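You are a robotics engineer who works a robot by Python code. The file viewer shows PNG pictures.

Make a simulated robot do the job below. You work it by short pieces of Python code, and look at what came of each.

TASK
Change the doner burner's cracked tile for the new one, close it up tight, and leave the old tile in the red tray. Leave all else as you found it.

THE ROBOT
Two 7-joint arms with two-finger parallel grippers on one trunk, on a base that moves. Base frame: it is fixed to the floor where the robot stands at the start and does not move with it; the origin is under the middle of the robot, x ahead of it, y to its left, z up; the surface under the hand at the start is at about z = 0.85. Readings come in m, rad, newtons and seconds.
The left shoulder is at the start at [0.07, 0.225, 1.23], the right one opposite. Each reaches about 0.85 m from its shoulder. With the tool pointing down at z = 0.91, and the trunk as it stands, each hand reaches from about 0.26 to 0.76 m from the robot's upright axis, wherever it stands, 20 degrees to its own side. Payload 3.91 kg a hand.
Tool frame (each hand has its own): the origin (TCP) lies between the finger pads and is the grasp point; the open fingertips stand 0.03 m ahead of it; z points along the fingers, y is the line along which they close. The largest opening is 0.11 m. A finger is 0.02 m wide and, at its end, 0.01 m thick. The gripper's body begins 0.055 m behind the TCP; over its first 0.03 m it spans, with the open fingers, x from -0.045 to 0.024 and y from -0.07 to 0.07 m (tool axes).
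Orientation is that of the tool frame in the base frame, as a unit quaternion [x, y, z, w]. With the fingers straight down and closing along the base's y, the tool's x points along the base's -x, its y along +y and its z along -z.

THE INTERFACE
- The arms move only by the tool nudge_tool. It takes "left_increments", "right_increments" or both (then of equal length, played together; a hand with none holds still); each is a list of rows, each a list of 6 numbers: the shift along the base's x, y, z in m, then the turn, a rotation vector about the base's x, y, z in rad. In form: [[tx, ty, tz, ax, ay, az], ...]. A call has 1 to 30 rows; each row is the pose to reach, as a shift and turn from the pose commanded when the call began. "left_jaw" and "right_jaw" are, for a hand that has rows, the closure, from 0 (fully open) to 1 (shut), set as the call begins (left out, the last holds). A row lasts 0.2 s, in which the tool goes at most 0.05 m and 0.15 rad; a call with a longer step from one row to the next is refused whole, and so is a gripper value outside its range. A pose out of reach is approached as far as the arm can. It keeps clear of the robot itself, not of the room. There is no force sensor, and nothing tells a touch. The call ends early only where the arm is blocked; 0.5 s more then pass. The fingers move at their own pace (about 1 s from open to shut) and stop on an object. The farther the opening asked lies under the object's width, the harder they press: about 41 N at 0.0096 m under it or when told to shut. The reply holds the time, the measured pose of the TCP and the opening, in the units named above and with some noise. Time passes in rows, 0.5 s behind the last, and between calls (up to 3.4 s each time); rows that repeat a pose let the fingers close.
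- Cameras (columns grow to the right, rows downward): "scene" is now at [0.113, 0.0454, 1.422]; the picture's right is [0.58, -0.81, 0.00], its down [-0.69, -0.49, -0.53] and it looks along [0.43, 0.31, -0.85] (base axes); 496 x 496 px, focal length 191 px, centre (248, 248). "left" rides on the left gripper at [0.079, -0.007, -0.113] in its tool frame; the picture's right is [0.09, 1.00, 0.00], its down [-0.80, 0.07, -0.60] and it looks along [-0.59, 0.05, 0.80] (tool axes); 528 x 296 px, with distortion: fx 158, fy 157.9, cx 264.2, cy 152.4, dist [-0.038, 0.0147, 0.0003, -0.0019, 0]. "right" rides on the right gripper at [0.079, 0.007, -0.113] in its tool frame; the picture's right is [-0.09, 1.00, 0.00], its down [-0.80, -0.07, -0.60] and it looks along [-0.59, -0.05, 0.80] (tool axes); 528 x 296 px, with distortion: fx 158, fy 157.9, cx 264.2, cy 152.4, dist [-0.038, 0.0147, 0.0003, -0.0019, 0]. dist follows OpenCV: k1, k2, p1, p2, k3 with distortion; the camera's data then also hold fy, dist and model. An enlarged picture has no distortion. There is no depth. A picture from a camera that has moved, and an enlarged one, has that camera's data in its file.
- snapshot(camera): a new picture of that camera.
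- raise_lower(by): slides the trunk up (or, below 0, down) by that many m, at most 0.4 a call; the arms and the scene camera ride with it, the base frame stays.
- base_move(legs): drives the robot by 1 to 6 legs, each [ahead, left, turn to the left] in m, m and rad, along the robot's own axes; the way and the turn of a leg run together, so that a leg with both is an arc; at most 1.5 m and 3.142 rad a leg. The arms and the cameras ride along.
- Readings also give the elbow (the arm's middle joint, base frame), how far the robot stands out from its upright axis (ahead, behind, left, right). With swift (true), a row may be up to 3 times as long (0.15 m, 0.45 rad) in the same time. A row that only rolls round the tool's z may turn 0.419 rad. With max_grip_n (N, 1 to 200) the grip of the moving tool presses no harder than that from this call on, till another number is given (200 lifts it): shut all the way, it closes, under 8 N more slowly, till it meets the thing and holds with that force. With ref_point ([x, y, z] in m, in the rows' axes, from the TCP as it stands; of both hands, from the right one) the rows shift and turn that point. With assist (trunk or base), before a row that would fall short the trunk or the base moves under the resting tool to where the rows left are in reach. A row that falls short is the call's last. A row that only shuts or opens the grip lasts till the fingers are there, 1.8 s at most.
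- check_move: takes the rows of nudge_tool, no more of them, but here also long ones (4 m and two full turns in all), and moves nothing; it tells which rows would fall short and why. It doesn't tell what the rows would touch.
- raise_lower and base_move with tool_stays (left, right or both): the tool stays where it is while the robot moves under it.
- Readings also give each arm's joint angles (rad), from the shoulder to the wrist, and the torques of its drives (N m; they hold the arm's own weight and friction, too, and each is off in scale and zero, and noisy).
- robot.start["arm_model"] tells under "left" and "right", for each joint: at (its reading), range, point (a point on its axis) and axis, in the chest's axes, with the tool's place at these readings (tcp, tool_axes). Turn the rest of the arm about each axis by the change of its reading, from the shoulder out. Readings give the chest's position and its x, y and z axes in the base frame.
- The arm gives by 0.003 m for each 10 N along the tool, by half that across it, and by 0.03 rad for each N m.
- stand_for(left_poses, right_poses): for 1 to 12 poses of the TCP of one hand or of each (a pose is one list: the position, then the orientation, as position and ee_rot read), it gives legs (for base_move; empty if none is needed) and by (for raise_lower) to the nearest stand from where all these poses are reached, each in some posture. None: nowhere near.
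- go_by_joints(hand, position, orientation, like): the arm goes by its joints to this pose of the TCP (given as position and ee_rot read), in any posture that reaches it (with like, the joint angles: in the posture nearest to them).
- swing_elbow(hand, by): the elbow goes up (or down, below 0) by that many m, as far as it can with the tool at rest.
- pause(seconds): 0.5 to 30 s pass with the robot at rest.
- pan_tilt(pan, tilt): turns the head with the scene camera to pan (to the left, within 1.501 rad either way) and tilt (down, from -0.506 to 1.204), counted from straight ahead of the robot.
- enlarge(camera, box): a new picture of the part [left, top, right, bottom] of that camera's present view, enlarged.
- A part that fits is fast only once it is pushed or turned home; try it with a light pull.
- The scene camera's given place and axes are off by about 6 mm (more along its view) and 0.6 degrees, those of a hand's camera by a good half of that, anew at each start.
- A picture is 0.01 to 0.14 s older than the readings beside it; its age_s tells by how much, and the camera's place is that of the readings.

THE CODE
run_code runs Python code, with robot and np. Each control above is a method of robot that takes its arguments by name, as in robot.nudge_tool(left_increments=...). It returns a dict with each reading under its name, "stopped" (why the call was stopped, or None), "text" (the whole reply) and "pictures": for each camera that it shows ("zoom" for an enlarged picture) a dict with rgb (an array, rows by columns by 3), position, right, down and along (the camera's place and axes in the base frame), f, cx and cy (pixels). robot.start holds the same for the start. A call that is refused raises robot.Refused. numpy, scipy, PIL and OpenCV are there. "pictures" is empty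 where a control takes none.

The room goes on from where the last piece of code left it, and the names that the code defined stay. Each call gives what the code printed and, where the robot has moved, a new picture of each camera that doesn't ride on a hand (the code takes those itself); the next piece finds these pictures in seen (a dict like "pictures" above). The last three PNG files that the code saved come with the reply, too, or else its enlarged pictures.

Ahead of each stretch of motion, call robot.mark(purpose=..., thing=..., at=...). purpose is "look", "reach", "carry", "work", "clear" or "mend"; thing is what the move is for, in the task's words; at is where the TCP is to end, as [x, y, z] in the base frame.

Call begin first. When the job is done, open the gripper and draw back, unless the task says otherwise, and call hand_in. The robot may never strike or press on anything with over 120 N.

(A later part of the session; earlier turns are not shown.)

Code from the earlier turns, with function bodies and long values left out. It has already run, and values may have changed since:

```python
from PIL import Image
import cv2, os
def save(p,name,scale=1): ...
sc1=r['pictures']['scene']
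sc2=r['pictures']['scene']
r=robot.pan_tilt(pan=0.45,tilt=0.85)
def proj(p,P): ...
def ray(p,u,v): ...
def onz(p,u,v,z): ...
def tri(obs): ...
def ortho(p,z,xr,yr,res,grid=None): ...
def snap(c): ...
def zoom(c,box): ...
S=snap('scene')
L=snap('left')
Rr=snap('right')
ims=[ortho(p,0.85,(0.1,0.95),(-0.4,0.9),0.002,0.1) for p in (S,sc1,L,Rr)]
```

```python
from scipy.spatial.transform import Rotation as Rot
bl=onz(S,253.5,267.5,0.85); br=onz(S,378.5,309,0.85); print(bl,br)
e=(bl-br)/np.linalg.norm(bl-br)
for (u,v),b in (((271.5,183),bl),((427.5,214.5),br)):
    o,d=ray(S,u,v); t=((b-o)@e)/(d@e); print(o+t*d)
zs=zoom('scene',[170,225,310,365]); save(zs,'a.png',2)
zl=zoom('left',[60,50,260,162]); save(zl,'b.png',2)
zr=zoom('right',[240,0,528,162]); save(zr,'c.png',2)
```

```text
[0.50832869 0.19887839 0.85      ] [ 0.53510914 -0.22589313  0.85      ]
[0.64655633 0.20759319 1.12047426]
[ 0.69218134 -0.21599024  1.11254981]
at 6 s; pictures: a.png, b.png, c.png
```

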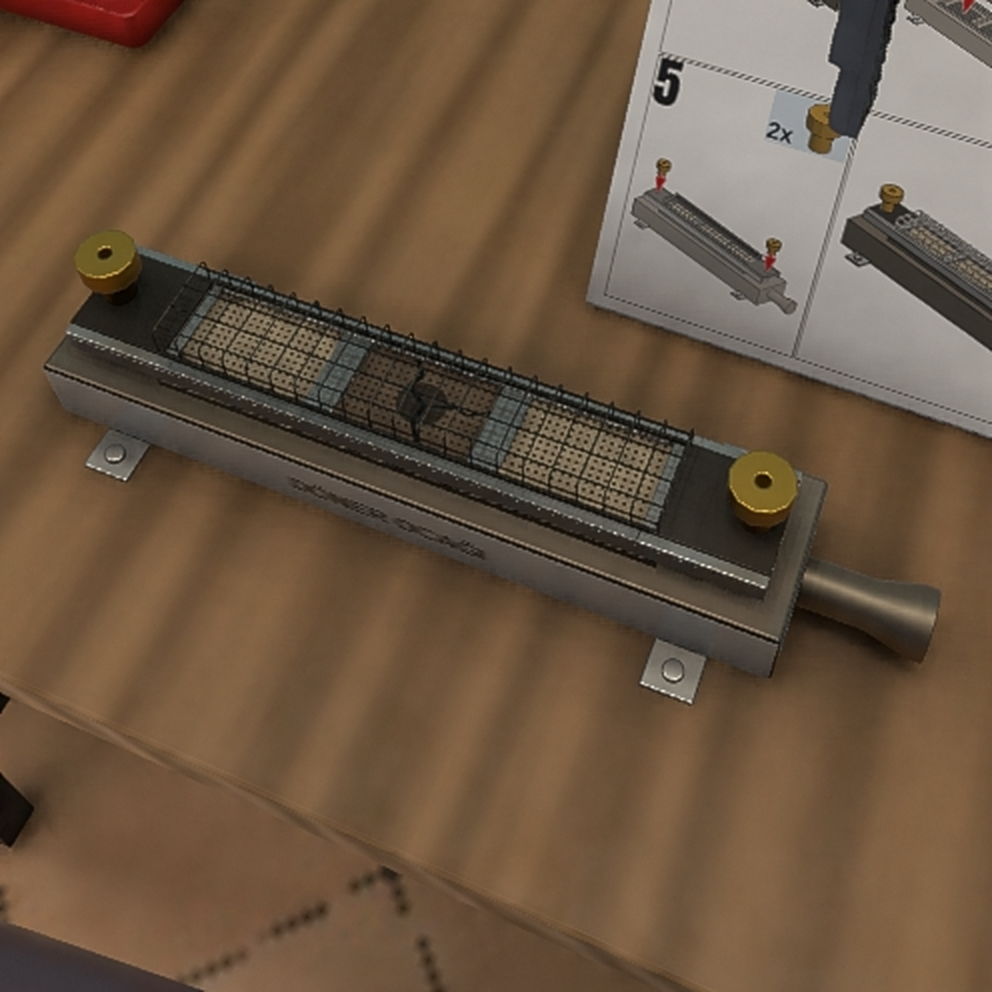

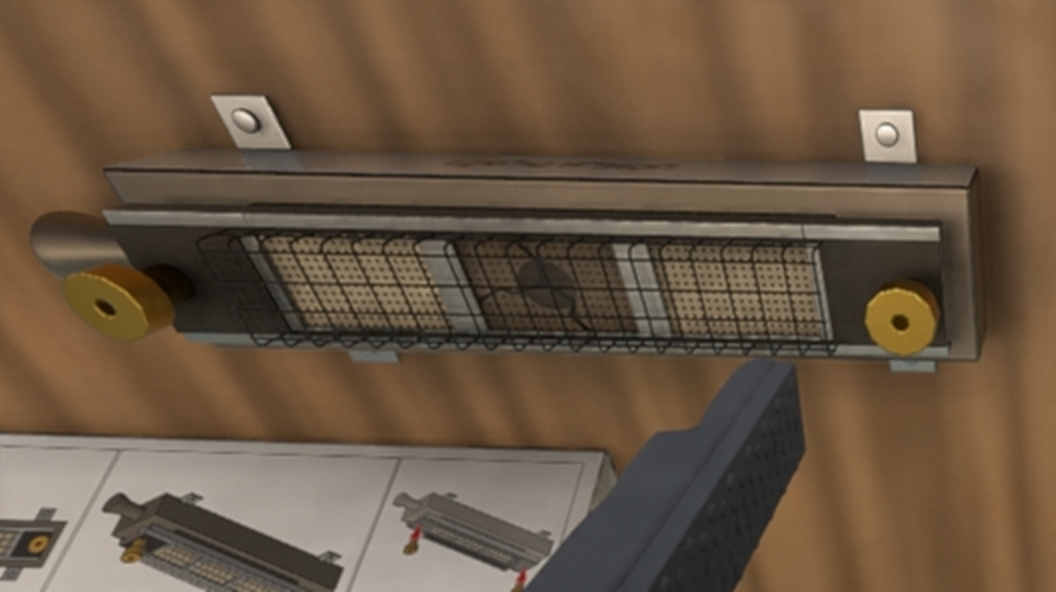

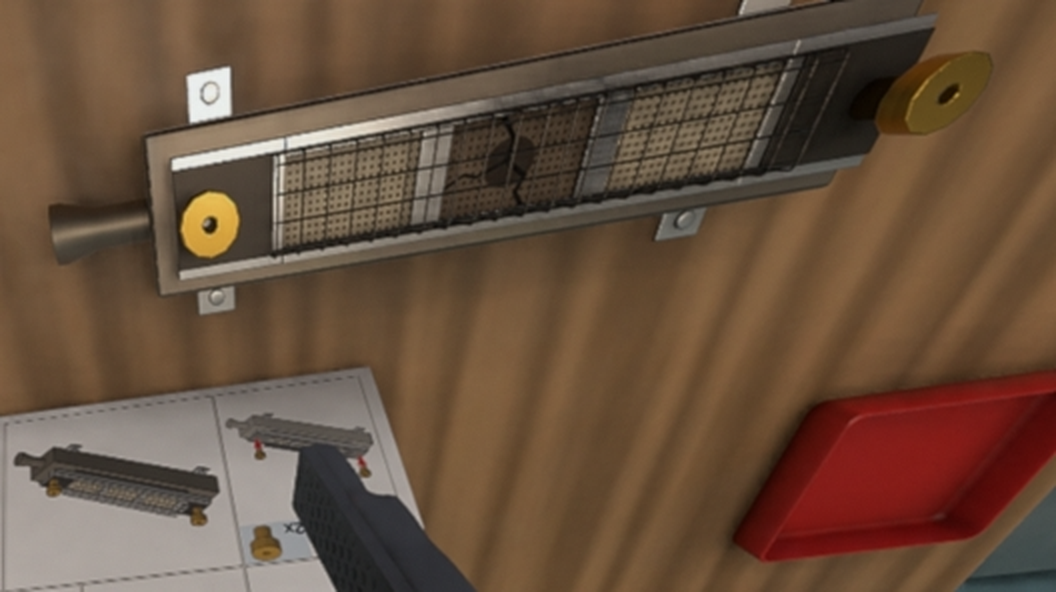

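```python
np.set_printoptions(precision=4,suppress=True)
def T(name,*obs,s=2):
    X,e=tri([(p,u/s,v/s) for p,u,v in obs]); print(name,X,np.round(np.array(e)*1000,1)); return X
kL=T('nutL',(zs,105,253.5),(zl,900,322),(zr,949,94))
kR=T('nutR',(zs,763,481),(zl,104,306),(zr,209,225))
T('nutL lr',(zl,900,322),(zr,949,94));T('nutR lr',(zl,104,306),(zr,209,225))
T('footNL',(zs,114,453),(zl,886,133))
T('footNR',(zs,672,670),(zl,246,119),(zr,209,92))
T('body NR top',(zs,779,643),(zl,105,170),(zr,146,137))
T('body NL top',(zs,44,367),(zl,969,188))
T('frame NR',(zs,766,590),(zl,103,211),(zr,171,159))
T('frame NL',(zs,67,333),(zl,939,226),(zr,937,15))
T('crack ctr',(zs,423,403),(zl,543,283),(zr,510,161))
T('sheet bl',(zs,587,299),(zl,606,452),(zr,369,367))
print(robot.start['arm_model'])
```

```text
nutL [0.379  0.3935 0.9346] [3.4 3.  3.6]
nutR [0.4004 0.0792 0.9341] [4.2 2.9 3.5]
nutL lr [0.3779 0.3952 0.9362] [2.6 2.6]
nutR lr [0.399  0.082  0.9348] [2.1 2.1]
footNL [0.3272 0.3736 0.8426] [2.2 2.2]
footNR [0.3465 0.0909 0.846 ] [4.5 2.8 3.8]
body NR top [0.3634 0.0528 0.8804] [4.8 2.5 4.3]
body NL top [0.3392 0.4147 0.8753] [1.9 1.9]
frame NR [0.3735 0.0642 0.9005] [4.3 2.3 3.9]
frame NL [0.3504 0.4047 0.9009] [4.1 3.4 4.3]
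crack ctr [0.3893 0.2343 0.9006] [4.3 3.3 3.9]
sheet bl [0.508  0.2068 0.8463] [5.  3.9 4.1]
{'left': {'at': [0.35221, 2.21412, -0.20944, 2.0279, -1.46293, 0.62378, 1.87867], 'range': [[-1.15192, 2.96706], [-0.40143, 2.56563], [-2.56563, 2.56563], [0.03491, 2.51327], [-1.46608, 1.46608], [-2.00713, 2.00713], [-3.00197, 3.00197]], 'point': [[0.0664, 0.1524, 0.0007], [0.0664, 0.2224, 0.0009], [0.0477, 0.2943, 0.0516], [0.0234, 0.4646, 0.1738], [0.3038, 0.4113, 0.1617], [0.3174, 0.4532, 0.101], [0.3176, 0.4534, 0.046]], 'axis': [[0.0, -1.0, -0.0021], [0.9376, -0.0007, 0.3476], [0.2085, -0.7989, -0.5641], [0.0771, 0.5884, -0.8049], [-0.2432, -0.7718, -0.5875], [-0.953, 0.303, -0.0035], [-0.0047, -0.003, 1.0]], 'slides': [False, False, False, False, False, False, False], 'tcp': [0.3182, 0.4538, -0.089], 'tool_axes': [[-1.0, 0.0, -0.0047], [0.0, 1.0, 0.003], [0.0047, 0.003, -1.0]]}, 'right': {'at': [2.56092, 0.01309, -2.20505, 1.68913, -0.82537, 0.91333, -3.00546], 'range': [[-1.15192, 2.96706], [-0.40143, 2.56563], [-2.56563, 2.56563], [0.03491, 2.51327], [-1.46608, 1.46608], [-2.00713, 2.00713], [-3.00197, 3.00197]], 'point': [[0.0664, -0.1576, 0.0001], [0.0664, -0.2276, -0.0001], [0.1156, -0.2289, 0.0753], [0.2403, -0.2159, 0.2449], [0.376, 0.0144, 0.144], [0.4351, 0.0226, 0.0985], [0.4354, 0.0228, 0.0435]], 'axis': [[0.0, -1.0, -0.0021], [0.8377, 0.0011, -0.5461], [0.5461, -0.0148, 0.8376], [-0.6706, 0.5915, 0.4476], [0.6016, 0.0805, 0.7948], [-0.1359, 0.9907, 0.0025], [0.0049, 0.0032, -1.0]], 'slides': [False, False, False, False, False, False, False], 'tcp': [0.436, 0.0232, -0.0915], 'tool_axes': [[-1.0, -0.0002, -0.0049], [-0.0002, 1.0, 0.0032], [0.0049, 0.0032, -1.0]]}}
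at 6 s; pictures: none, as the robot has not moved
```

```python
from scipy.spatial.transform import Slerp
from scipy.interpolate import PchipInterpolator
last=dict(robot.start)
cmd={h:(np.array(robot.start[h+'_position'],float),Rot.from_quat(robot.start[h+'_ee_rot'])) for h in ('left','right')}
D0=Rot.from_quat([0,1,0,0])
def down(yaw=0.0,tilt=None):
    R=Rot.from_rotvec([0,0,yaw])*D0
    return R if tilt is None else Rot.from_rotvec(tilt)*R
def meas(h): return np.array(last[h+'_position'],float),Rot.from_quat(last[h+'_ee_rot'])
def yaw_of(R): return (R*D0.inv()).as_rotvec()[2]
def path(h,wps,v=0.04,w=0.12,n=None,ease=True,start=None):
    p0,R0=start or cmd[h]
    Ps=[p0]+[np.array(p,float) for p,_ in wps]; Rs=[R0]
    for _,R in wps: Rs.append(R if R is not None else Rs[-1])
    seg=[max(np.linalg.norm(Ps[i+1]-Ps[i])/v,(Rs[i+1]*Rs[i].inv()).magnitude()/w,1e-3) for i in range(len(wps))]
    s=np.concatenate([[0],np.cumsum(seg)])
    fp=PchipInterpolator(s,np.array(Ps)) if len(Ps)>2 else (lambda t:Ps[0]+np.outer(t/s[-1],Ps[1]-Ps[0]))
    fr=Slerp(s,Rot.concatenate(Rs))
    N=n or max(1,int(np.ceil(s[-1]+(1.5 if ease and s[-1]>1 else 0))))
    while True:
        if ease and N>=3:
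            vel=np.minimum(1,np.minimum(np.arange(1,N+1),np.arange(N,0,-1))/2.3)
        else: vel=np.ones(N)
        t=np.clip(np.cumsum(vel)/vel.sum()*s[-1],0,s[-1])
        P=fp(t); Q=fr(t)
        dp=np.linalg.norm(np.diff(np.vstack([p0,P]),axis=0),axis=1).max()
        QQ=Rot.concatenate([R0,Q]); dr=(QQ[1:]*QQ[:-1].inv()).magnitude().max()
        if dp<=0.049 and dr<=max(0.147,w*1.02): break
        N+=1
    return [(P[i],Q[i]) for i in range(N)]
def rows(h,poses):
    p0,R0=cmd[h]
    return [[float(x) for x in np.concatenate([p-p0,(R*R0.inv()).as_rotvec()])] for p,R in poses]
def status(hs=('left','right')):
    for h in hs:
        p,R=meas(h); print(h,'pos',p,'err mm',np.round((p-cmd[h][0])*1000,1),'rot err',np.round((R*cmd[h][1].inv()).as_rotvec(),3),'yaw %.3f'%yaw_of(R),'open',last[h+'_opening'],'\n   q',last[h+'_joint angles'],'tq',last[h+'_joint torques'])
def play(left=None,right=None,lj=None,rj=None,quiet=False,**kw):
    global last
    n=max(len(left or []),len(right or [])); P={}
    for h,ps in (('left',left),('right',right)):
        if ps: P[h]=list(ps)+[ps[-1]]*(n-len(ps))
    for i in range(0,n,30):
        a=dict(kw)
        for h in P: a[h+'_increments']=rows(h,P[h][i:i+30])
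        if lj is not None: a['left_jaw']=float(lj)
        if rj is not None: a['right_jaw']=float(rj)
        last=robot.nudge_tool(**a)
        if last['stopped']:
            print('STOPPED',last['stopped']); print(last['text'])
            for h in P: cmd[h]=meas(h)
            return False
        for h in P: cmd[h]=P[h][i:i+30][-1]
    if not quiet: status(list(P))
    return True
def jaw(w): return float(np.clip(1-w/0.11,0,1))
def check(left=None,right=None):
    a={}
    if left: a['left_increments']=rows('left',left)
    if right: a['right_increments']=rows('right',right)
    print(robot.check_move(**a)['text'])
ps=path('left',[([0.63,0.45,1.10],down(0))])
check(left=ps)
robot.mark(purpose='look',thing='new tile',at=[0.63,0.45,1.10])
play(left=ps)
L=snap('left'); save(L,'a.png',2)
print(last['text'])
```

```text
left hand would fall short: row 9, 10 (row 9: joint 2, 5 at its end (1 is at the shoulder); short by 0.028 m and 0.0 rad; another posture of the arm reaches the last pose; with assist the robot looks for a place from which the rows are in reach)
left pos [0.5856 0.4532 1.1041] err mm [-44.4   3.2   4.1] rot err [ 0.    -0.004  0.   ] yaw 0.000 open 0.1098 
   q [-0.972, 2.552, 0.602, 0.855, -1.459, 0.747, 1.637] tq [19.9, 5.72, 3.96, -3.92, -0.02, 0.1, 0.08]
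time: 8.6
left_position: [0.5856, 0.4532, 1.1041]
left_ee_rot: [0.0, 1.0, 0.0, 0.002]
left_opening: 0.1098
left_joint angles: [-0.972, 2.552, 0.602, 0.855, -1.459, 0.747, 1.637]
left_joint torques: [19.9, 5.72, 3.96, -3.92, -0.02, 0.1, 0.08]
left_elbow: [0.2889, 0.3839, 1.3594]
left hand out of reach, approached as far as the arm can: row 9 (row 9: joint 2, 5 at its end (1 is at the shoulder); short by 0.031 m and 0.0 rad)
right_position: [0.4413, 0.0288, 1.1369]
right_ee_rot: [0.0, 1.0, -0.001, 0.0]
right_opening: 0.1104
right_joint angles: [2.569, 0.016, -2.201, 1.693, -0.829, 0.918, -3.004]
right_joint torques: [11.21, 5.24, 4.33, -6.97, 0.24, -0.01, -0.14]
right_elbow: [0.2456, -0.2132, 1.477]
left joints allow a turn about the tool's z of: [4.538, -1.222]
trunk travel left (down, up): [-0.725, 0.215]
robot x, y, heading: [0.0016, -0.0018, -0.0]
stands out: [0.63, 0.265, 0.524, 0.29]
chest position: [0.0049, 0.0025, 1.2284]
chest axes: [[1.0, 0.0002, -0.0035], [-0.0002, 1.0, -0.0019], [0.0035, 0.0019, 1.0]]
head pan, tilt: [0.45, 0.85]
at 9 s; pictures: scene, a.png
```

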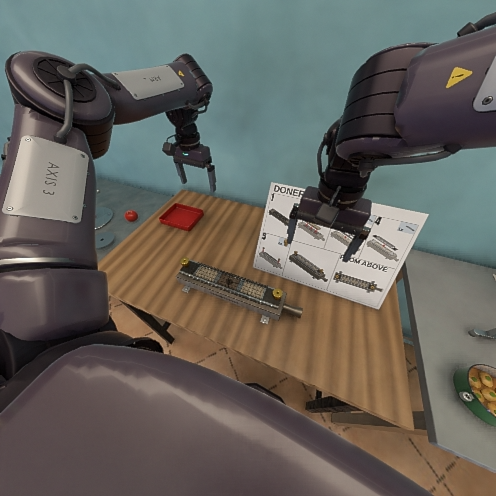

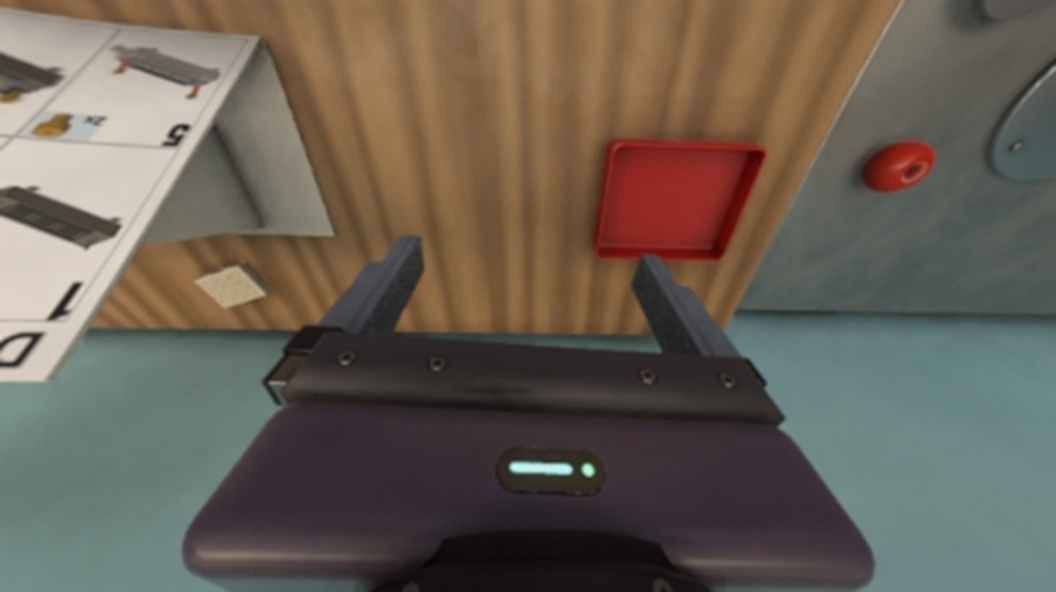

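```python
cmd['left']=(meas('left')[0],down(0))
zt=zoom('left',[80,115,160,170]); save(zt,'a.png',2)
zt2=zoom('left',[0,0,220,200]); save(zt2,'b.png',2)
Lt=L
print(onz(L,115,143,0.86))
for n,(u,v) in dict(base_back=(333,236),base_front=(262,37),strut=(262,228)).items(): print(n,onz(L,u/2,v/2,0.85))
Image.fromarray(ortho(zt2,0.85,(0.45,0.9),(-0.2,0.4),0.0007,0.05)).save('c.png')
print('wall',onz(L,250/2,330/2,0.85),onz(L,500/2,333/2,0.85))
```

```text
[0.7763 0.0598 0.86  ]
base_back [0.6938 0.2169 0.85  ]
base_front [0.5012 0.207  0.85  ]
strut [0.69   0.1308 0.85  ]
wall [0.8676 0.0406 0.85  ] [0.8385 0.4322 0.85  ]
at 9 s; pictures: a.png, b.png, c.png
```

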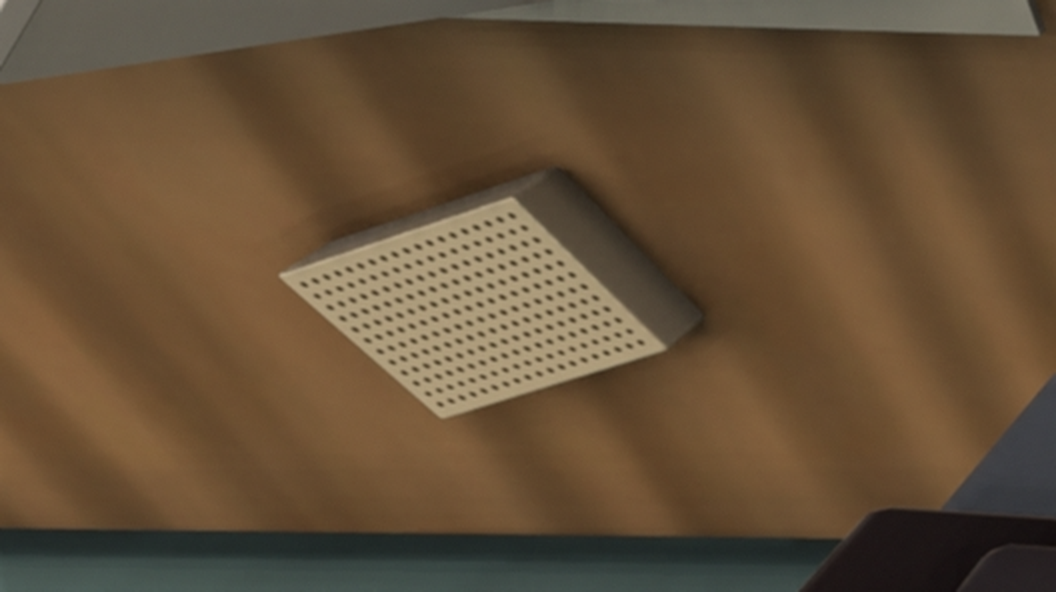

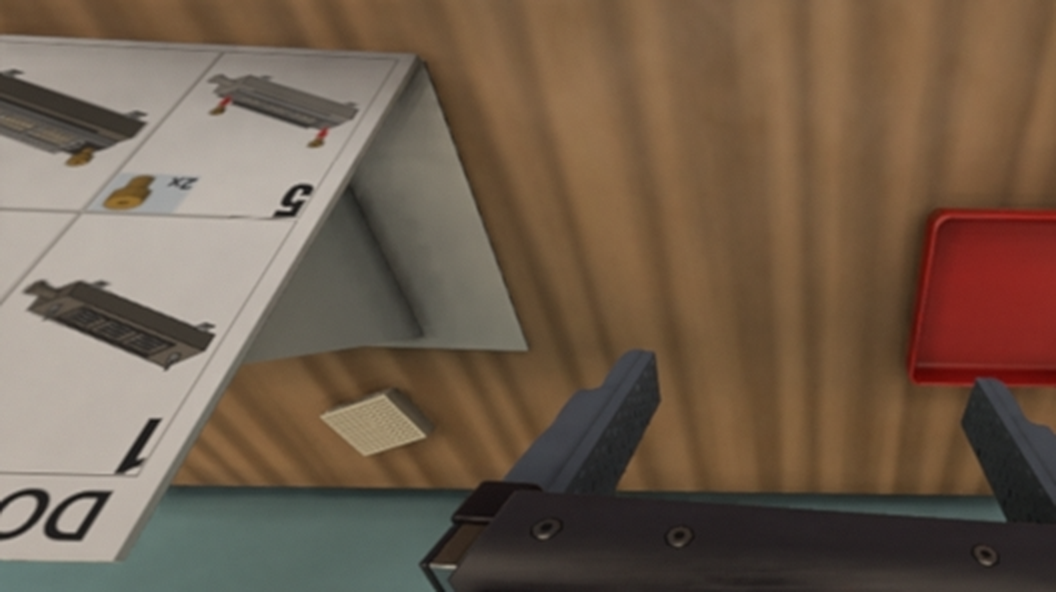

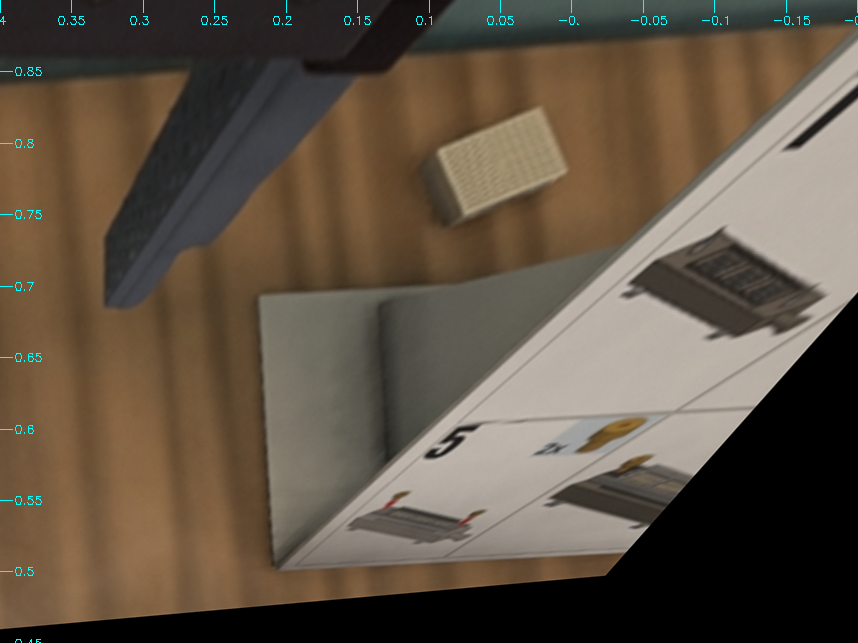

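```python
S=snap('scene')
za=zoom('scene',[60,250,260,450]); save(za,'a.png',2)
zb=zoom('scene',[230,290,436,496]); save(zb,'b.png',2)
for zz in (0.85,):
    for name,(u,v) in dict(a=(280,275),b=(513,197),c=(667,348),d=(442,418)).items(): print(name,onz(zt,u/2,v/2,0.86))
    for name,(u,v) in dict(b0=(560,168),c0=(703,317)).items(): print(name,onz(zt,u/2,v/2,0.846))
for yaw in (np.radians(22-90),np.radians(22+90)):
    q=down(yaw).as_quat()
    for h in ('left','right'):
        try:
            r=robot.stand_for(**{h+'_poses':[[0.775,0.06,0.88,*map(float,q)]]}); print(h,yaw,r['text'])
        except Exception as e: print(e)
```

```text
a [0.772  0.0156 0.86  ]
b [0.7433 0.0848 0.86  ]
c [0.7868 0.1036 0.86  ]
d [0.816  0.0338 0.86  ]
b0 [0.7428 0.0863 0.846 ]
c0 [0.7865 0.104  0.846 ]
left -1.1868238913561442 legs: [[0.225, 0.075, 0.0], [0.0, 0.0, -0.262]]
by: 0.0
right -1.1868238913561442 legs: [[0.225, 0.15, 0.0]]
by: 0.0
left 1.9547687622336491 legs: [[0.225, 0.075, 0.0], [0.0, 0.0, -0.262]]
by: 0.0
right 1.9547687622336491 legs: [[0.225, 0.15, 0.0]]
by: 0.0
at 9 s; pictures: scene, a.png, b.png
```

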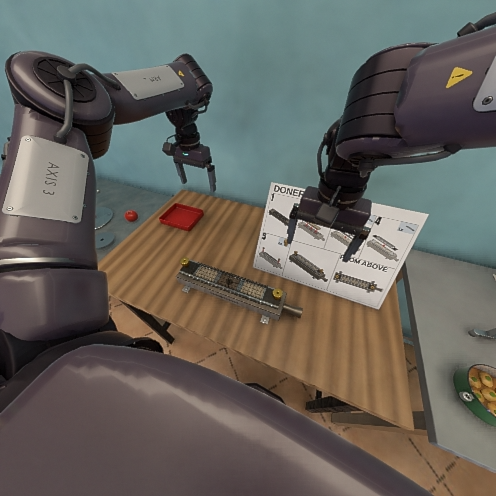

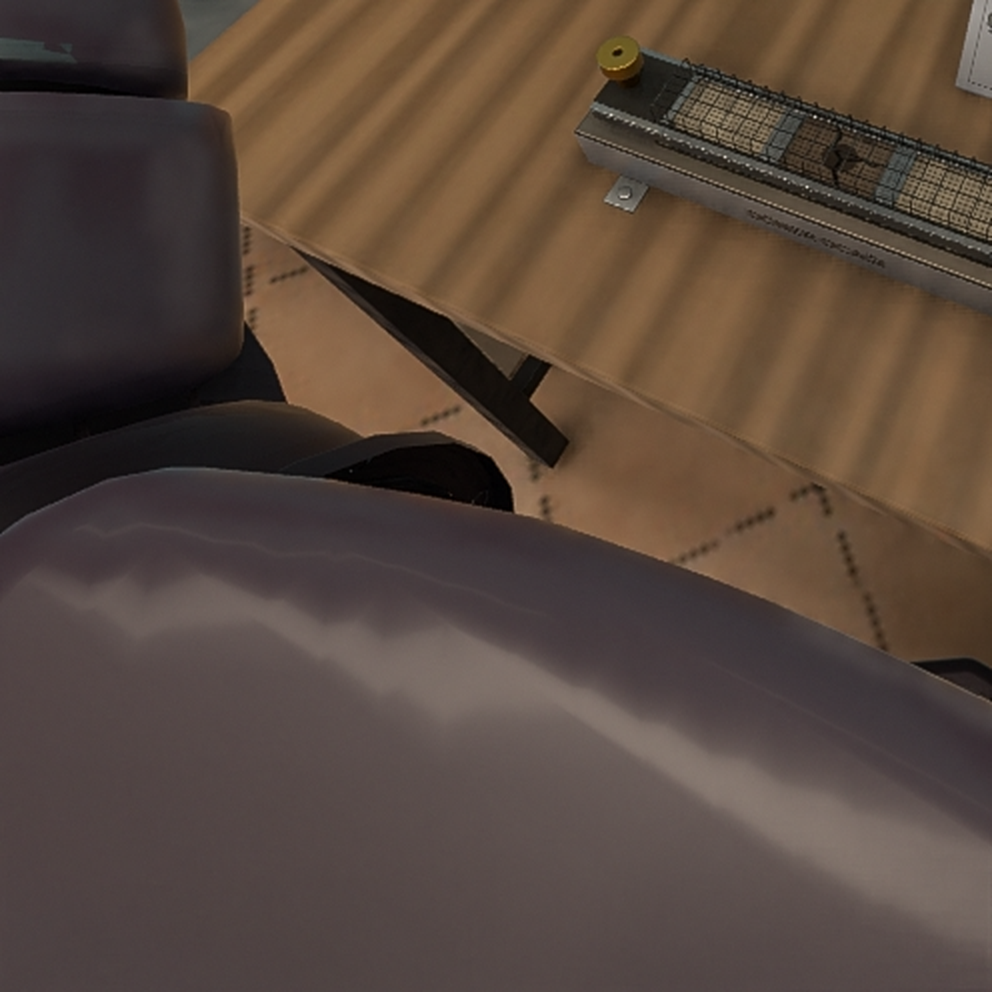

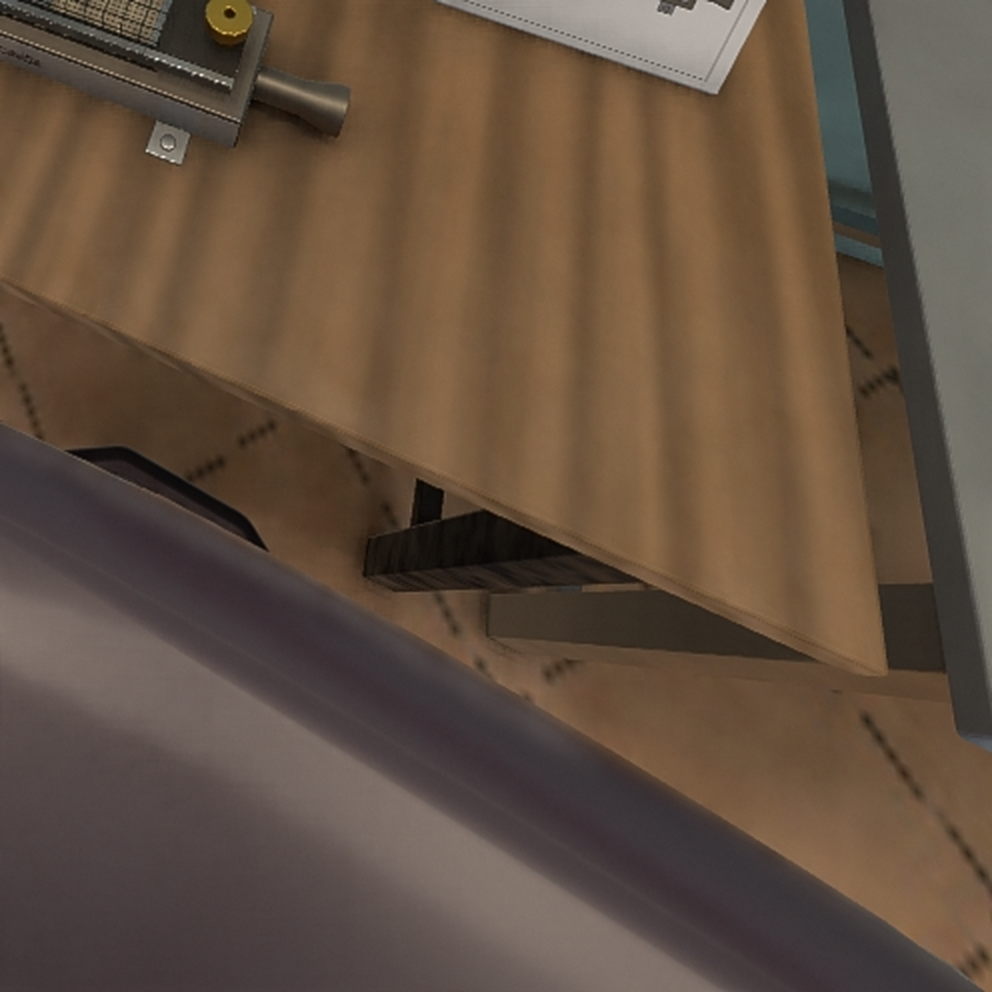

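```python
print('legL',onz(za,553/2,467/2,0),onz(za,568/2,443/2,0))
print('legR',onz(zb,364/2,574/2,0),onz(zb,369/2,538/2,0))
print('grey leg',onz(zb,488/2,635/2,0),onz(zb,490/2,597/2,0))
for z in (0.1,0.2,0.3,0.5): print('base',z,onz(zb,125/2,447/2,z),onz(zb,248/2,520/2,z),onz(zb,66/2,452/2,z))
print('edge',onz(zb,886/2,672/2,0.846),onz(zb,0,279/2,0.846),onz(za,242/2,213/2,0.846))
AM=robot.start['arm_model']
def fk(h,q,chest=None):
    m=AM[h]; R=np.eye(3); t=np.zeros(3); pts=[];axs=[]
    for i in range(7):
        p=np.array(m['point'][i]); a=np.array(m['axis'][i]); a=a/np.linalg.norm(a)
        pts.append(R@p+t); axs.append(R@a)
        Ri=Rot.from_rotvec(a*(q[i]-m['at'][i])).as_matrix()
        t=R@(p-Ri@p)+t; R=R@Ri
    tcp=R@np.array(m['tcp'])+t; Rt=R@np.array(m['tool_axes']).T
    cp,cR=chest if chest is not None else (np.array(last['chest position']),np.array(last['chest axes']).T)
    return cR@tcp+cp, cR@Rt, np.array(pts)@cR.T+cp, np.array(axs)@cR.T
for h in ('left','right'):
    p,R,pts,ax=fk(h,last[h+'_joint angles']); print(p,last[h+'_position'],pts[3],last[h+'_elbow']); print(R)
```

```text
legL [0.2268 0.6732 0.    ] [0.2607 0.6751 0.    ]
legR [ 0.291  -0.2506  0.    ] [ 0.3266 -0.2476  0.    ]
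grey leg [ 0.3002 -0.3932  0.    ] [ 0.3351 -0.3895  0.    ]
base 0.1 [0.27   0.0554 0.1   ] [ 0.2686 -0.0991  0.1   ] [0.2351 0.1165 0.1   ]
base 0.2 [0.2594 0.0542 0.2   ] [ 0.2581 -0.0888  0.2   ] [0.2271 0.1107 0.2   ]
base 0.3 [0.2488 0.0529 0.3   ] [ 0.2476 -0.0785  0.3   ] [0.2192 0.1048 0.3   ]
base 0.5 [0.2276 0.0503 0.5   ] [ 0.2267 -0.0578  0.5   ] [0.2032 0.093  0.5   ]
edge [ 0.2661 -0.3064  0.846 ] [0.2325 0.1441 0.846 ] [0.2022 0.5963 0.846 ]
[0.5824 0.452  1.107 ] [0.5856, 0.4532, 1.1041] [0.2918 0.3824 1.3589] [0.2889, 0.3839, 1.3594]
[[-1.      0.0004  0.0088]
 [ 0.0004  1.      0.0056]
 [-0.0088  0.0056 -1.    ]]
[0.4389 0.0254 1.1384] [0.4413, 0.0288, 1.1369] [ 0.2441 -0.2137  1.4743] [0.2456, -0.2132, 1.477]
[[-1.      0.0004  0.0029]
 [ 0.0004  1.      0.0005]
 [-0.0029  0.0005 -1.    ]]
at 9 s; pictures: none, as the robot has not moved
```

```python
from scipy.optimize import least_squares
def chest_at(x,y,th,dz): 
    return (np.array([x+0.003,y+0.003,1.229+dz]),Rot.from_rotvec([0,0,th]).as_matrix())
def rod(a,t):
    K=np.array([[0,-a[2],a[1]],[a[2],0,-a[0]],[-a[1],a[0],0]]); return np.eye(3)+np.sin(t)*K+(1-np.cos(t))*K@K
MM={h:dict(p=np.array(AM[h]['point']),a=np.array(AM[h]['axis'])/np.linalg.norm(AM[h]['axis'],axis=1)[:,None],at=np.array(AM[h]['at']),tcp=np.array(AM[h]['tcp']),T=np.array(AM[h]['tool_axes']).T,lo=np.array(AM[h]['range'])[:,0],hi=np.array(AM[h]['range'])[:,1]) for h in AM}
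def fk(h,q,chest=None):
    m=MM[h]; cp,cR=chest if chest is not None else (np.array(last['chest position']),np.array(last['chest axes']).T)
    R=cR.copy(); t=cp.copy(); pts=np.zeros((7,3));axs=np.zeros((7,3))
    for i in range(7):
        p=m['p'][i];a=m['a'][i]; pts[i]=R@p+t; axs[i]=R@a
        Ri=rod(a,q[i]-m['at'][i]); t=R@(p-Ri@p)+t; R=R@Ri
    return R@m['tcp']+t,R@m['T'],pts,axs
def ik(h,p,R,q0,chest=None,it=60,margin=0.03,center=0.0):
    m=MM[h]; q=np.array(q0,float); Rm=R.as_matrix(); p=np.array(p)
    for k in range(it):
        t,Rt,pts,ax=fk(h,q,chest)
        e=np.concatenate([p-t,0.3*Rot.from_matrix(Rm@Rt.T).as_rotvec()])
        if np.linalg.norm(e)<2e-4 and (center==0 or k>it//2): break
        J=np.vstack([np.cross(ax,t-pts).T,0.3*ax.T])
        W=np.ones(7)
        for _ in range(3):
            Jw=J*W; Ji=Jw.T@np.linalg.inv(Jw@Jw.T+1e-4*np.eye(6)); dq=Ji@e
            if center and k<it//2:
                u=(2*q-m['lo']-m['hi'])/(m['hi']-m['lo']); g=-center*u**5*W; g[6]=0; dq=dq+(np.eye(7)-Ji@Jw)@g
            bad=((q+dq<m['lo']+margin)&(q<=m['lo']+margin+1e-6))|((q+dq>m['hi']-margin)&(q>=m['hi']-margin-1e-6))
            if not (bad&(W>0)).any(): break
            W[bad]=0
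        dq*=min(1,0.4/max(1e-9,np.abs(dq).max())); q=np.clip(q+dq,m['lo']+margin,m['hi']-margin)
    t,Rt,pts,ax=fk(h,q,chest)
    return q,np.linalg.norm(p-t)+0.3*Rot.from_matrix(Rm@Rt.T).magnitude(),pts
for dz in (0,0.06,0.12):
  for h,P,yaw in (('left',[0.379,0.393,0.945],-1.5),('right',[0.40,0.08,0.945],-3),('left',[0.389,0.236,0.92],-1.5),('right',[0.389,0.236,0.92],-1.5),('left',[0.6,0.59,0.885],-1.5)):
    q0=robot.start[h+'_joint angles']
    q,e,pts=ik(h,P,down(yaw),q0,chest_at(0,0.2,0,dz),center=0.5)
    print(dz,h,P,np.round(q,2),round(e,4),'elbow',np.round(pts[3],2))
```

```text
0 left [0.379, 0.393, 0.945] [-0.89  2.46  0.68  2.21 -0.94  0.18  1.42] 0.0 elbow [0.27 0.6  1.37]
0 right [0.4, 0.08, 0.945] [ 1.9   0.59 -2.02  2.05 -1.22  0.13 -0.3 ] 0.0 elbow [ 0.32 -0.18  1.3 ]
0 left [0.389, 0.236, 0.92] [-1.12  2.54  0.99  2.18 -0.96  0.12  1.59] 0.1092 elbow [0.3  0.58 1.33]
0 right [0.389, 0.236, 0.92] [ 1.82  0.07 -1.98  1.76 -1.14  0.18 -1.54] 0.0 elbow [ 0.36 -0.03  1.3 ]
0 left [0.6, 0.59, 0.885] [-1.12  2.54  0.36  1.3  -0.64  0.55  0.83] 0.0493 elbow [0.3  0.59 1.32]
0.06 left [0.379, 0.393, 0.945] [-1.07  2.51  0.64  2.13 -0.85  0.05  1.4 ] 0.0 elbow [0.3  0.59 1.4 ]
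0.06 right [0.4, 0.08, 0.945] [ 1.69  0.59 -1.99  1.97 -1.21 -0.04 -0.37] 0.0 elbow [ 0.33 -0.18  1.31]
0.06 left [0.389, 0.236, 0.92] [-1.12  2.54  0.82  2.18 -0.79  0.03  1.53] 0.1426 elbow [0.3  0.58 1.39]
0.06 right [0.389, 0.236, 0.92] [ 1.62  0.07 -1.98  1.66 -1.17  0.02 -1.63] 0.0 elbow [ 0.37 -0.03  1.3 ]
0.06 left [0.6, 0.59, 0.885] [-1.12  2.54  0.24  1.39 -0.46  0.46  0.93] 0.0918 elbow [0.3  0.59 1.38]
0.12 left [0.379, 0.393, 0.945] [-1.12  2.54  0.5   2.09 -0.66 -0.03  1.34] 0.0338 elbow [0.3  0.59 1.44]
0.12 right [0.4, 0.08, 0.945] [ 1.46  0.59 -1.93  1.85 -1.2  -0.19 -0.47] 0.0 elbow [ 0.33 -0.18  1.31]
0.12 left [0.389, 0.236, 0.92] [-1.12  2.54  0.67  2.18 -0.64 -0.03  1.46] 0.183 elbow [0.3  0.59 1.45]
0.12 right [0.389, 0.236, 0.92] [ 1.4   0.07 -1.93  1.52 -1.19 -0.15 -1.76] 0.0 elbow [ 0.36 -0.03  1.29]
0.12 left [0.6, 0.59, 0.885] [-1.12  2.54  0.16  1.47 -0.33  0.37  0.99] 0.1411 elbow [0.3  0.59 1.44]
at 9 s; pictures: none, as the robot has not moved
```

```python
rng=np.random.default_rng(0)
def sols(h,P,R,chest,n=40,center=0.5):
    m=MM[h]; out=[]
    for _ in range(n):
        q,e,pts=ik(h,P,R,rng.uniform(m['lo'],m['hi']),chest,it=80,center=center)
        if e<1e-3 and not any(np.abs(q-o[0]).max()<0.3 for o in out): out.append((q,pts))
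    return out
for h,P,yaw in (('left',[0.379,0.393,0.945],-1.5),('left',[0.389,0.236,0.92],-1.5),('left',[0.6,0.59,0.885],-1.5)):
    print(h,P)
    for q,pts in sols(h,P,down(yaw),chest_at(0,0.2,0,0)): print('  ',np.round(q,2),'elbow',np.round(pts[3],2))
```

```text
left [0.379, 0.393, 0.945]
   [-0.89  2.46  0.68  2.21 -0.94  0.18  1.42] elbow [0.27 0.6  1.37]
   [ 1.89  0.88 -2.02  2.17 -1.29  0.06  1.33] elbow [0.27 0.64 1.29]
left [0.389, 0.236, 0.92]
   [ 1.82  0.3  -2.    1.93 -1.16  0.11  1.66] elbow [0.35 0.5  1.3 ]
left [0.6, 0.59, 0.885]
   [ 1.59 -0.03  2.02  0.84  1.24  0.31  2.36] elbow [0.37 0.43 1.23]
   [ 1.55  0.64 -1.92  0.81 -1.29  0.24  0.27] elbow [0.32 0.59 1.22]
   [ 0.65  0.2   0.16  1.14  0.26 -1.82 -2.  ] elbow [0.26 0.49 1.01]
   [ 0.67  0.22  0.06  1.09  0.57 -1.83 -2.24] elbow [0.27 0.49 1.01]
   [ 0.67  0.16  0.37  1.11 -0.46 -1.82 -1.45] elbow [0.27 0.48 1.01]
at 9 s; pictures: none, as the robot has not moved
```

```python
print('spit base',onz(sc2,585/2,503/2,0.72), onz(S,103,241,0.72))
print(tri([(Lt,893/2,168/2),(S,131,215.5)]))
ch=chest_at(0,0.2,0,0)
q0=np.array(last['left_joint angles'])
for goal,yaw in (([0.39,0.42,1.09],-0.6),([0.39,0.42,1.09],-1.5)):
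    q1,e,pts=ik('left',goal,down(yaw),[2.1,0.8,-2.1,2.0,-1.1,0.5,2],ch,center=0.5); print(np.round(q1,2),e)
    for t in np.linspace(0,1,9):
        p,R,pts,_=fk('left',q0+(q1-q0)*t,ch); print('  ',np.round(p,2),np.round(R[:,2],2),'elbow',np.round(pts[3],2))
```

```text
spit base [0.5193 1.2055 0.72  ] [0.4075 0.9963 0.72  ]
(array([0.5592, 0.9125, 0.8046]), [0.0005571178335472306, 0.0005571178335473605])
[ 2.42  0.9  -2.12  2.16 -1.42  0.5   2.13] 4.1959651263376305e-07
   [0.58 0.65 1.11] [ 0.01  0.01 -1.  ] elbow [0.29 0.58 1.36]
   [0.49 0.78 1.18] [ 0.1   0.07 -0.99] elbow [0.2  0.64 1.4 ]
   [0.39 0.83 1.16] [ 0.15 -0.04 -0.99] elbow [0.11 0.68 1.39]
   [0.35 0.81 1.08] [ 0.19 -0.24 -0.95] elbow [0.06 0.71 1.33]
   [0.38 0.71 1.02] [ 0.17 -0.46 -0.87] elbow [0.06 0.72 1.26]
   [0.42 0.59 1.01] [ 0.07 -0.59 -0.81] elbow [0.1  0.72 1.22]
   [0.43 0.47 1.04] [-0.05 -0.55 -0.84] elbow [0.17 0.71 1.23]
   [0.41 0.41 1.07] [-0.09 -0.33 -0.94] elbow [0.21 0.68 1.29]
   [0.39 0.42 1.09] [ 0.  0. -1.] elbow [0.21 0.65 1.37]
[ 2.42  0.9  -2.12  2.16 -1.42  0.5   1.23] 4.1968700488218657e-07
   [0.58 0.65 1.11] [ 0.01  0.01 -1.  ] elbow [0.29 0.58 1.36]
   [0.49 0.78 1.18] [ 0.1   0.07 -0.99] elbow [0.2  0.64 1.4 ]
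   [0.39 0.83 1.16] [ 0.15 -0.04 -0.99] elbow [0.11 0.68 1.39]
   [0.35 0.81 1.08] [ 0.19 -0.24 -0.95] elbow [0.06 0.71 1.33]
   [0.38 0.71 1.02] [ 0.17 -0.46 -0.87] elbow [0.06 0.72 1.26]
   [0.42 0.59 1.01] [ 0.07 -0.59 -0.81] elbow [0.1  0.72 1.22]
   [0.43 0.47 1.04] [-0.05 -0.55 -0.84] elbow [0.17 0.71 1.23]
   [0.41 0.41 1.07] [-0.09 -0.33 -0.94] elbow [0.21 0.68 1.29]
   [0.39 0.42 1.09] [ 0.  0. -1.] elbow [0.21 0.65 1.37]
at 9 s; pictures: none, as the robot has not moved
```

```python
robot.mark(purpose='reach',thing="burner's thumb nuts",at=[0.40,0.08,0.945])
last=robot.base_move(legs=[[0,0.2,0]],tool_stays='right')
print(last['text'])
```

```text
time: 11.3
left_position: [0.5859, 0.5463, 1.1045]
left_ee_rot: [0.001, 1.0, 0.001, 0.002]
left_opening: 0.1098
left_joint angles: [-0.976, 2.552, 0.604, 0.857, -1.454, 0.745, 1.642]
left_joint torques: [20.01, 4.64, 3.93, -3.9, 0.14, 0.15, 0.08]
left_elbow: [0.2917, 0.4789, 1.3583]
right_position: [0.4418, 0.0213, 1.1351]
right_ee_rot: [0.001, 1.0, 0.0, -0.001]
right_opening: 0.1104
right_joint angles: [2.784, 0.126, -2.515, 1.922, -0.525, 0.922, -3.007]
right_joint torques: [10.43, 2.25, 3.72, -7.15, 0.1, 0.09, -0.05]
right_elbow: [0.1908, -0.1548, 1.5033]
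trunk travel left (down, up): [-0.726, 0.214]
robot x, y, heading: [0.0015, 0.0945, 0.0]
stands out: [0.631, 0.265, 0.522, 0.318]
chest position: [0.0051, 0.0969, 1.2298]
chest axes: [[1.0, -0.0018, -0.0042], [0.0018, 1.0, -0.0008], [0.0043, 0.0007, 1.0]]
head pan, tilt: [0.449, 0.85]
cut short: leg 1
at 11 s; pictures: scene
```

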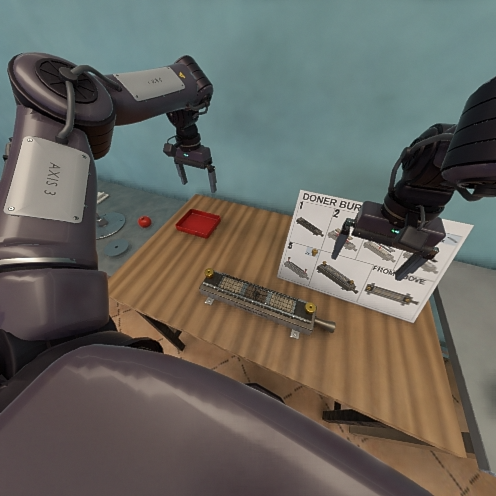

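```python
last=robot.base_move(legs=[[0,0.105,0]])
print(last['robot x, y, heading'],last['stopped'],last['right_position'])
goal=[0.385,0.41,1.06]; yaw=-0.7
q1,e,pts=ik('left',goal,down(yaw),[2.1,0.8,-2.1,2.0,-1.1,0.5,2],None,center=0.5); print(q1,e)
robot.mark(purpose='reach',thing="burner's left thumb nut",at=[0.379,0.394,0.945])
try:
    last=robot.go_by_joints(hand='left',position=goal,orientation=[float(x) for x in down(yaw).as_quat()],like=[float(x) for x in q1])
    print(last['text'])
    cmd['left']=(np.array(goal),down(yaw))
except robot.Refused as ex: print('refused',ex)
cmd['right']=meas('right')
```

```text
[0.0014, 0.2044, -0.0] None [0.443, 0.1277, 1.1348]
[ 2.3215  0.9044 -2.087   2.2125 -1.386   0.4111  2.1024] 3.562792872253344e-07
time: 20.5
left_position: [0.3861, 0.4098, 1.0611]
left_ee_rot: [0.342, 0.94, -0.003, 0.0]
left_opening: 0.1098
left_joint angles: [2.33, 0.911, -2.089, 2.218, -1.382, 0.417, 2.107]
left_joint torques: [12.95, -4.57, 7.32, -2.24, -0.04, 0.06, 0.16]
left_elbow: [0.2215, 0.6512, 1.3604]
right_position: [0.443, 0.1284, 1.1352]
right_ee_rot: [0.002, 1.0, 0.0, -0.001]
right_opening: 0.1104
right_joint angles: [2.78, 0.122, -2.515, 1.916, -0.524, 0.925, -3.005]
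right_joint torques: [11.15, 3.14, 3.51, -6.82, 0.21, 0.01, -0.14]
right_elbow: [0.1901, -0.0501, 1.5047]
trunk travel left (down, up): [-0.726, 0.214]
robot x, y, heading: [0.0014, 0.2042, -0.0]
stands out: [0.489, 0.265, 0.527, 0.317]
chest position: [0.0042, 0.2026, 1.2301]
chest axes: [[1.0, -0.0037, -0.0035], [0.0037, 1.0, -0.001], [0.0035, 0.001, 1.0]]
head pan, tilt: [0.449, 0.85]
at 20 s; pictures: scene
```

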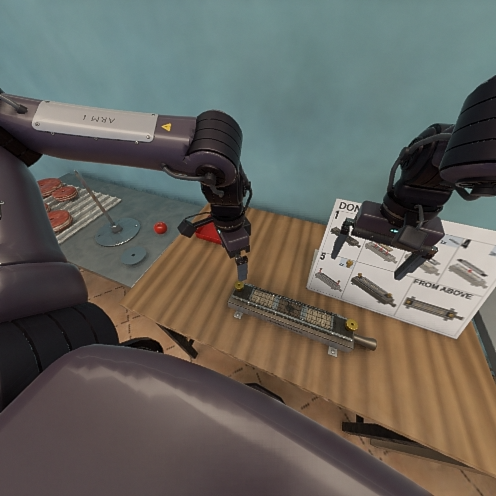

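```python
OBS={}
def zoom_at(c,P,half=0.04,base=None):
    b=base or snap(c); uv=proj(b,P); d=(np.asarray(P)-b['position'])@b['along']; H,W=b['rgb'].shape[:2]
    hh=max(b['f']*half/d,H/12); hw=hh*W/H
    hh=min(hh,H/2);hw=min(hw,W/2)
    u=np.clip(uv[0],hw,W-hw); v=np.clip(uv[1],hh,H-hh)
    z=zoom(c,[max(0,u-hw),max(0,v-hh),min(W,u+hw),min(H,v+hh)]); z['cam']=c
    return z
def crop(p,P,r=120,s=2,marks=()):
    uv=proj(p,P); M=np.array([[s,0,s*(r-uv[0])+ (s-1)/2],[0,s,s*(r-uv[1])+(s-1)/2]],float)
    im=cv2.warpAffine(np.asarray(p['rgb']).astype(np.uint8),M,(int(2*r*s),int(2*r*s)),flags=cv2.INTER_CUBIC)
    for Q in marks:
        w=(proj(p,Q)-uv+r)*s; cv2.drawMarker(im,(int(round(w[0]-0.5)),int(round(w[1]-0.5))),(0,255,0),0,9,1)
    return im
kL=np.array([0.379,0.394,0.935]);kR=np.array([0.400,0.081,0.935])
def grab(tag,hs=('left','right')):
    for h in hs:
        b=snap(h); OBS[tag,h,'full']=b
        OBS[tag,h,'nut']=zoom_at(h,kL if h=='left' else kR,0.035,b)
grab(0)
pl=path('left',[([0.381,0.398,1.02],down(-2.3))],w=0.14)
pr=path('right',[([0.405,0.088,1.04],down(-2.3))],w=0.14)
n=max(len(pl),len(pr)); pl=path('left',[([0.381,0.398,1.02],down(-2.3))],w=0.14,n=n)
check(pl,pr)
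robot.mark(purpose='reach',thing="burner's thumb nuts",at=[0.400,0.081,0.945])
play(pl,pr,lj=jaw(0.05),rj=jaw(0.05))
grab(1)
Image.fromarray(np.vstack([np.hstack([OBS[t,h,'nut']['rgb'] for h in ('left','right')]) for t in (0,1)])).save('a.png')
save(OBS[1,'left','full'],'b.png',2);save(OBS[1,'right','full'],'c.png',2)
```

```text
every row is in reach
left pos [0.3794 0.3985 1.0205] err mm [-1.6  0.5  0.5] rot err [0.003 0.003 0.003] yaw -2.297 open 0.0502 
   q [2.354, 0.824, -2.257, 2.253, -1.203, 0.347, 0.592] tq [13.04, -3.05, 6.89, -2.27, -0.01, 0.04, 0.04]
right pos [0.4021 0.0871 1.0417] err mm [-2.9 -0.9  1.7] rot err [0.002 0.005 0.003] yaw -2.297 open 0.0503 
   q [2.32, 0.522, -2.149, 2.105, -1.105, 0.468, -0.911] tq [12.16, -0.02, 6.77, -3.87, 0.21, 0.01, -0.15]
at 25 s; pictures: scene, a.png, b.png, c.png
```

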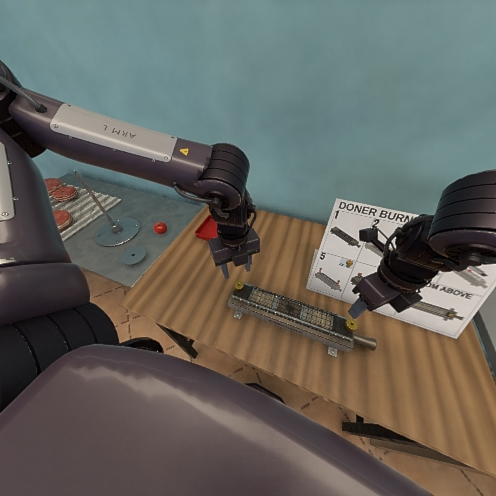

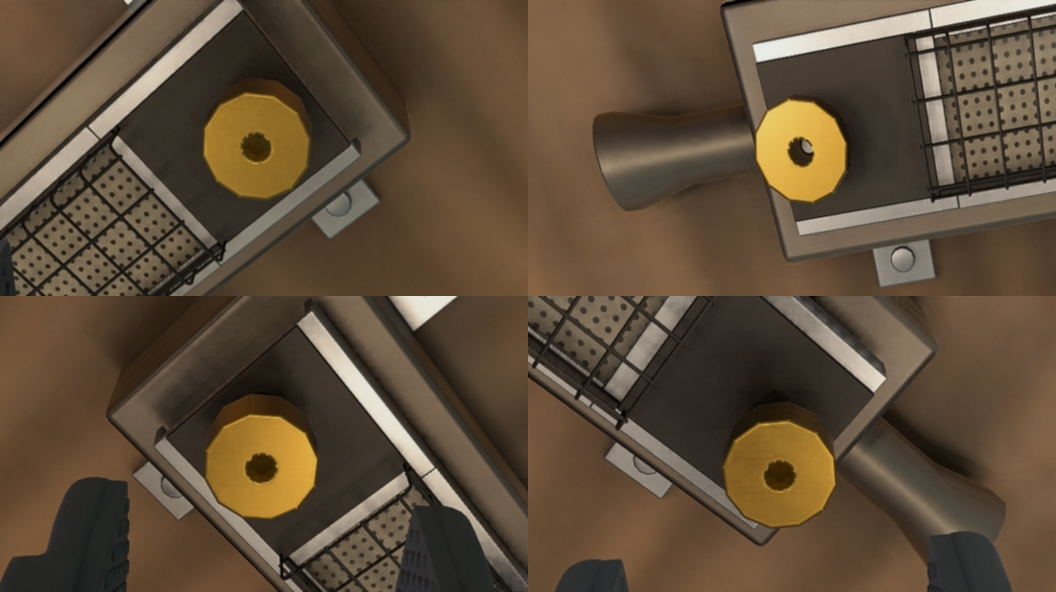

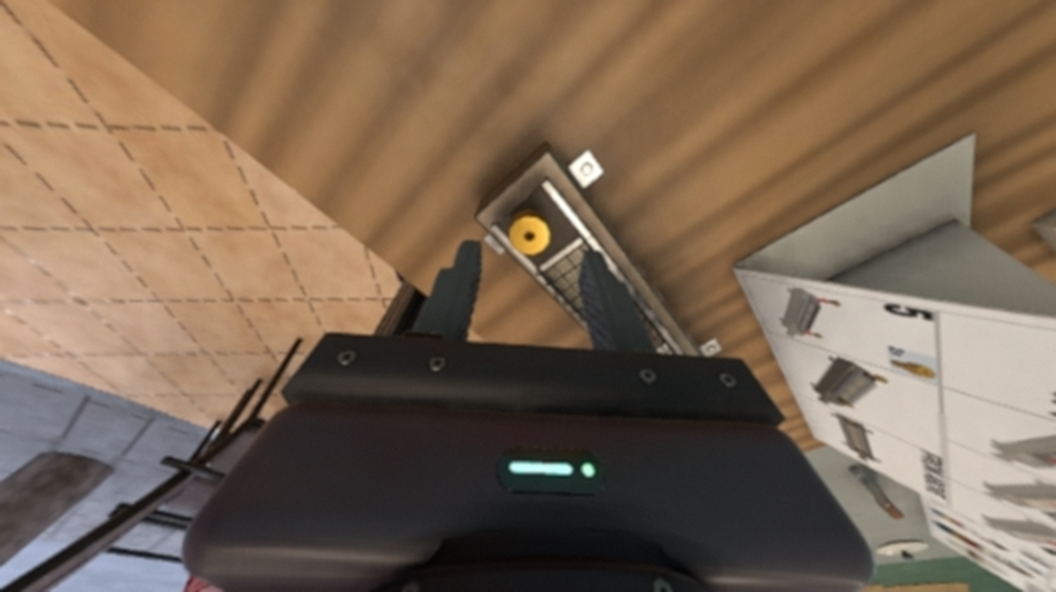

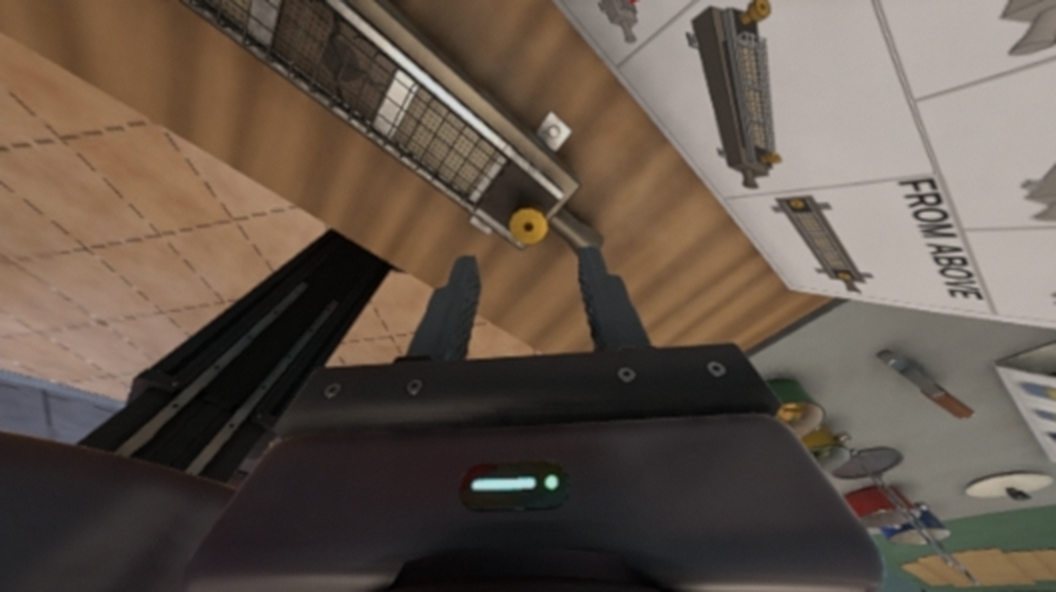

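```python
def sync(h):
    cmd[h]=(meas(h)[0],cmd[h][1])
sync('right'); sync('left')
pl=path('left',[([0.379,0.394,0.995],down(-3.9))],w=0.14)
pr=path('right',[([0.400,0.081,0.995],down(-3.9))],w=0.14)
play(pl,pr)
grab(2)
Image.fromarray(np.vstack([np.hstack([OBS[t,h,'nut']['rgb'] for h in ('left','right')]) for t in (2,)])).save('a.png')
save(OBS[2,'left','full'],'b.png',2);save(OBS[2,'right','full'],'c.png',2)
```

```text
left pos [0.3807 0.3944 0.9945] err mm [ 1.7  0.4 -0.5] rot err [-0.     0.004 -0.001] yaw 2.382 open 0.0502 
   q [2.269, 0.808, -2.262, 2.244, -1.168, 0.269, -1.0] tq [13.66, -3.51, 7.14, -1.6, -0.05, 0.09, 0.12]
right pos [0.4015 0.0797 0.9934] err mm [ 1.5 -1.3 -1.6] rot err [-0.     0.004  0.002] yaw 2.385 open 0.0503 
   q [2.091, 0.585, -2.056, 2.098, -1.201, 0.279, 0.642] tq [12.96, -1.17, 7.34, -2.56, 0.16, -0.01, -0.14]
at 28 s; pictures: scene, a.png, b.png, c.png
```

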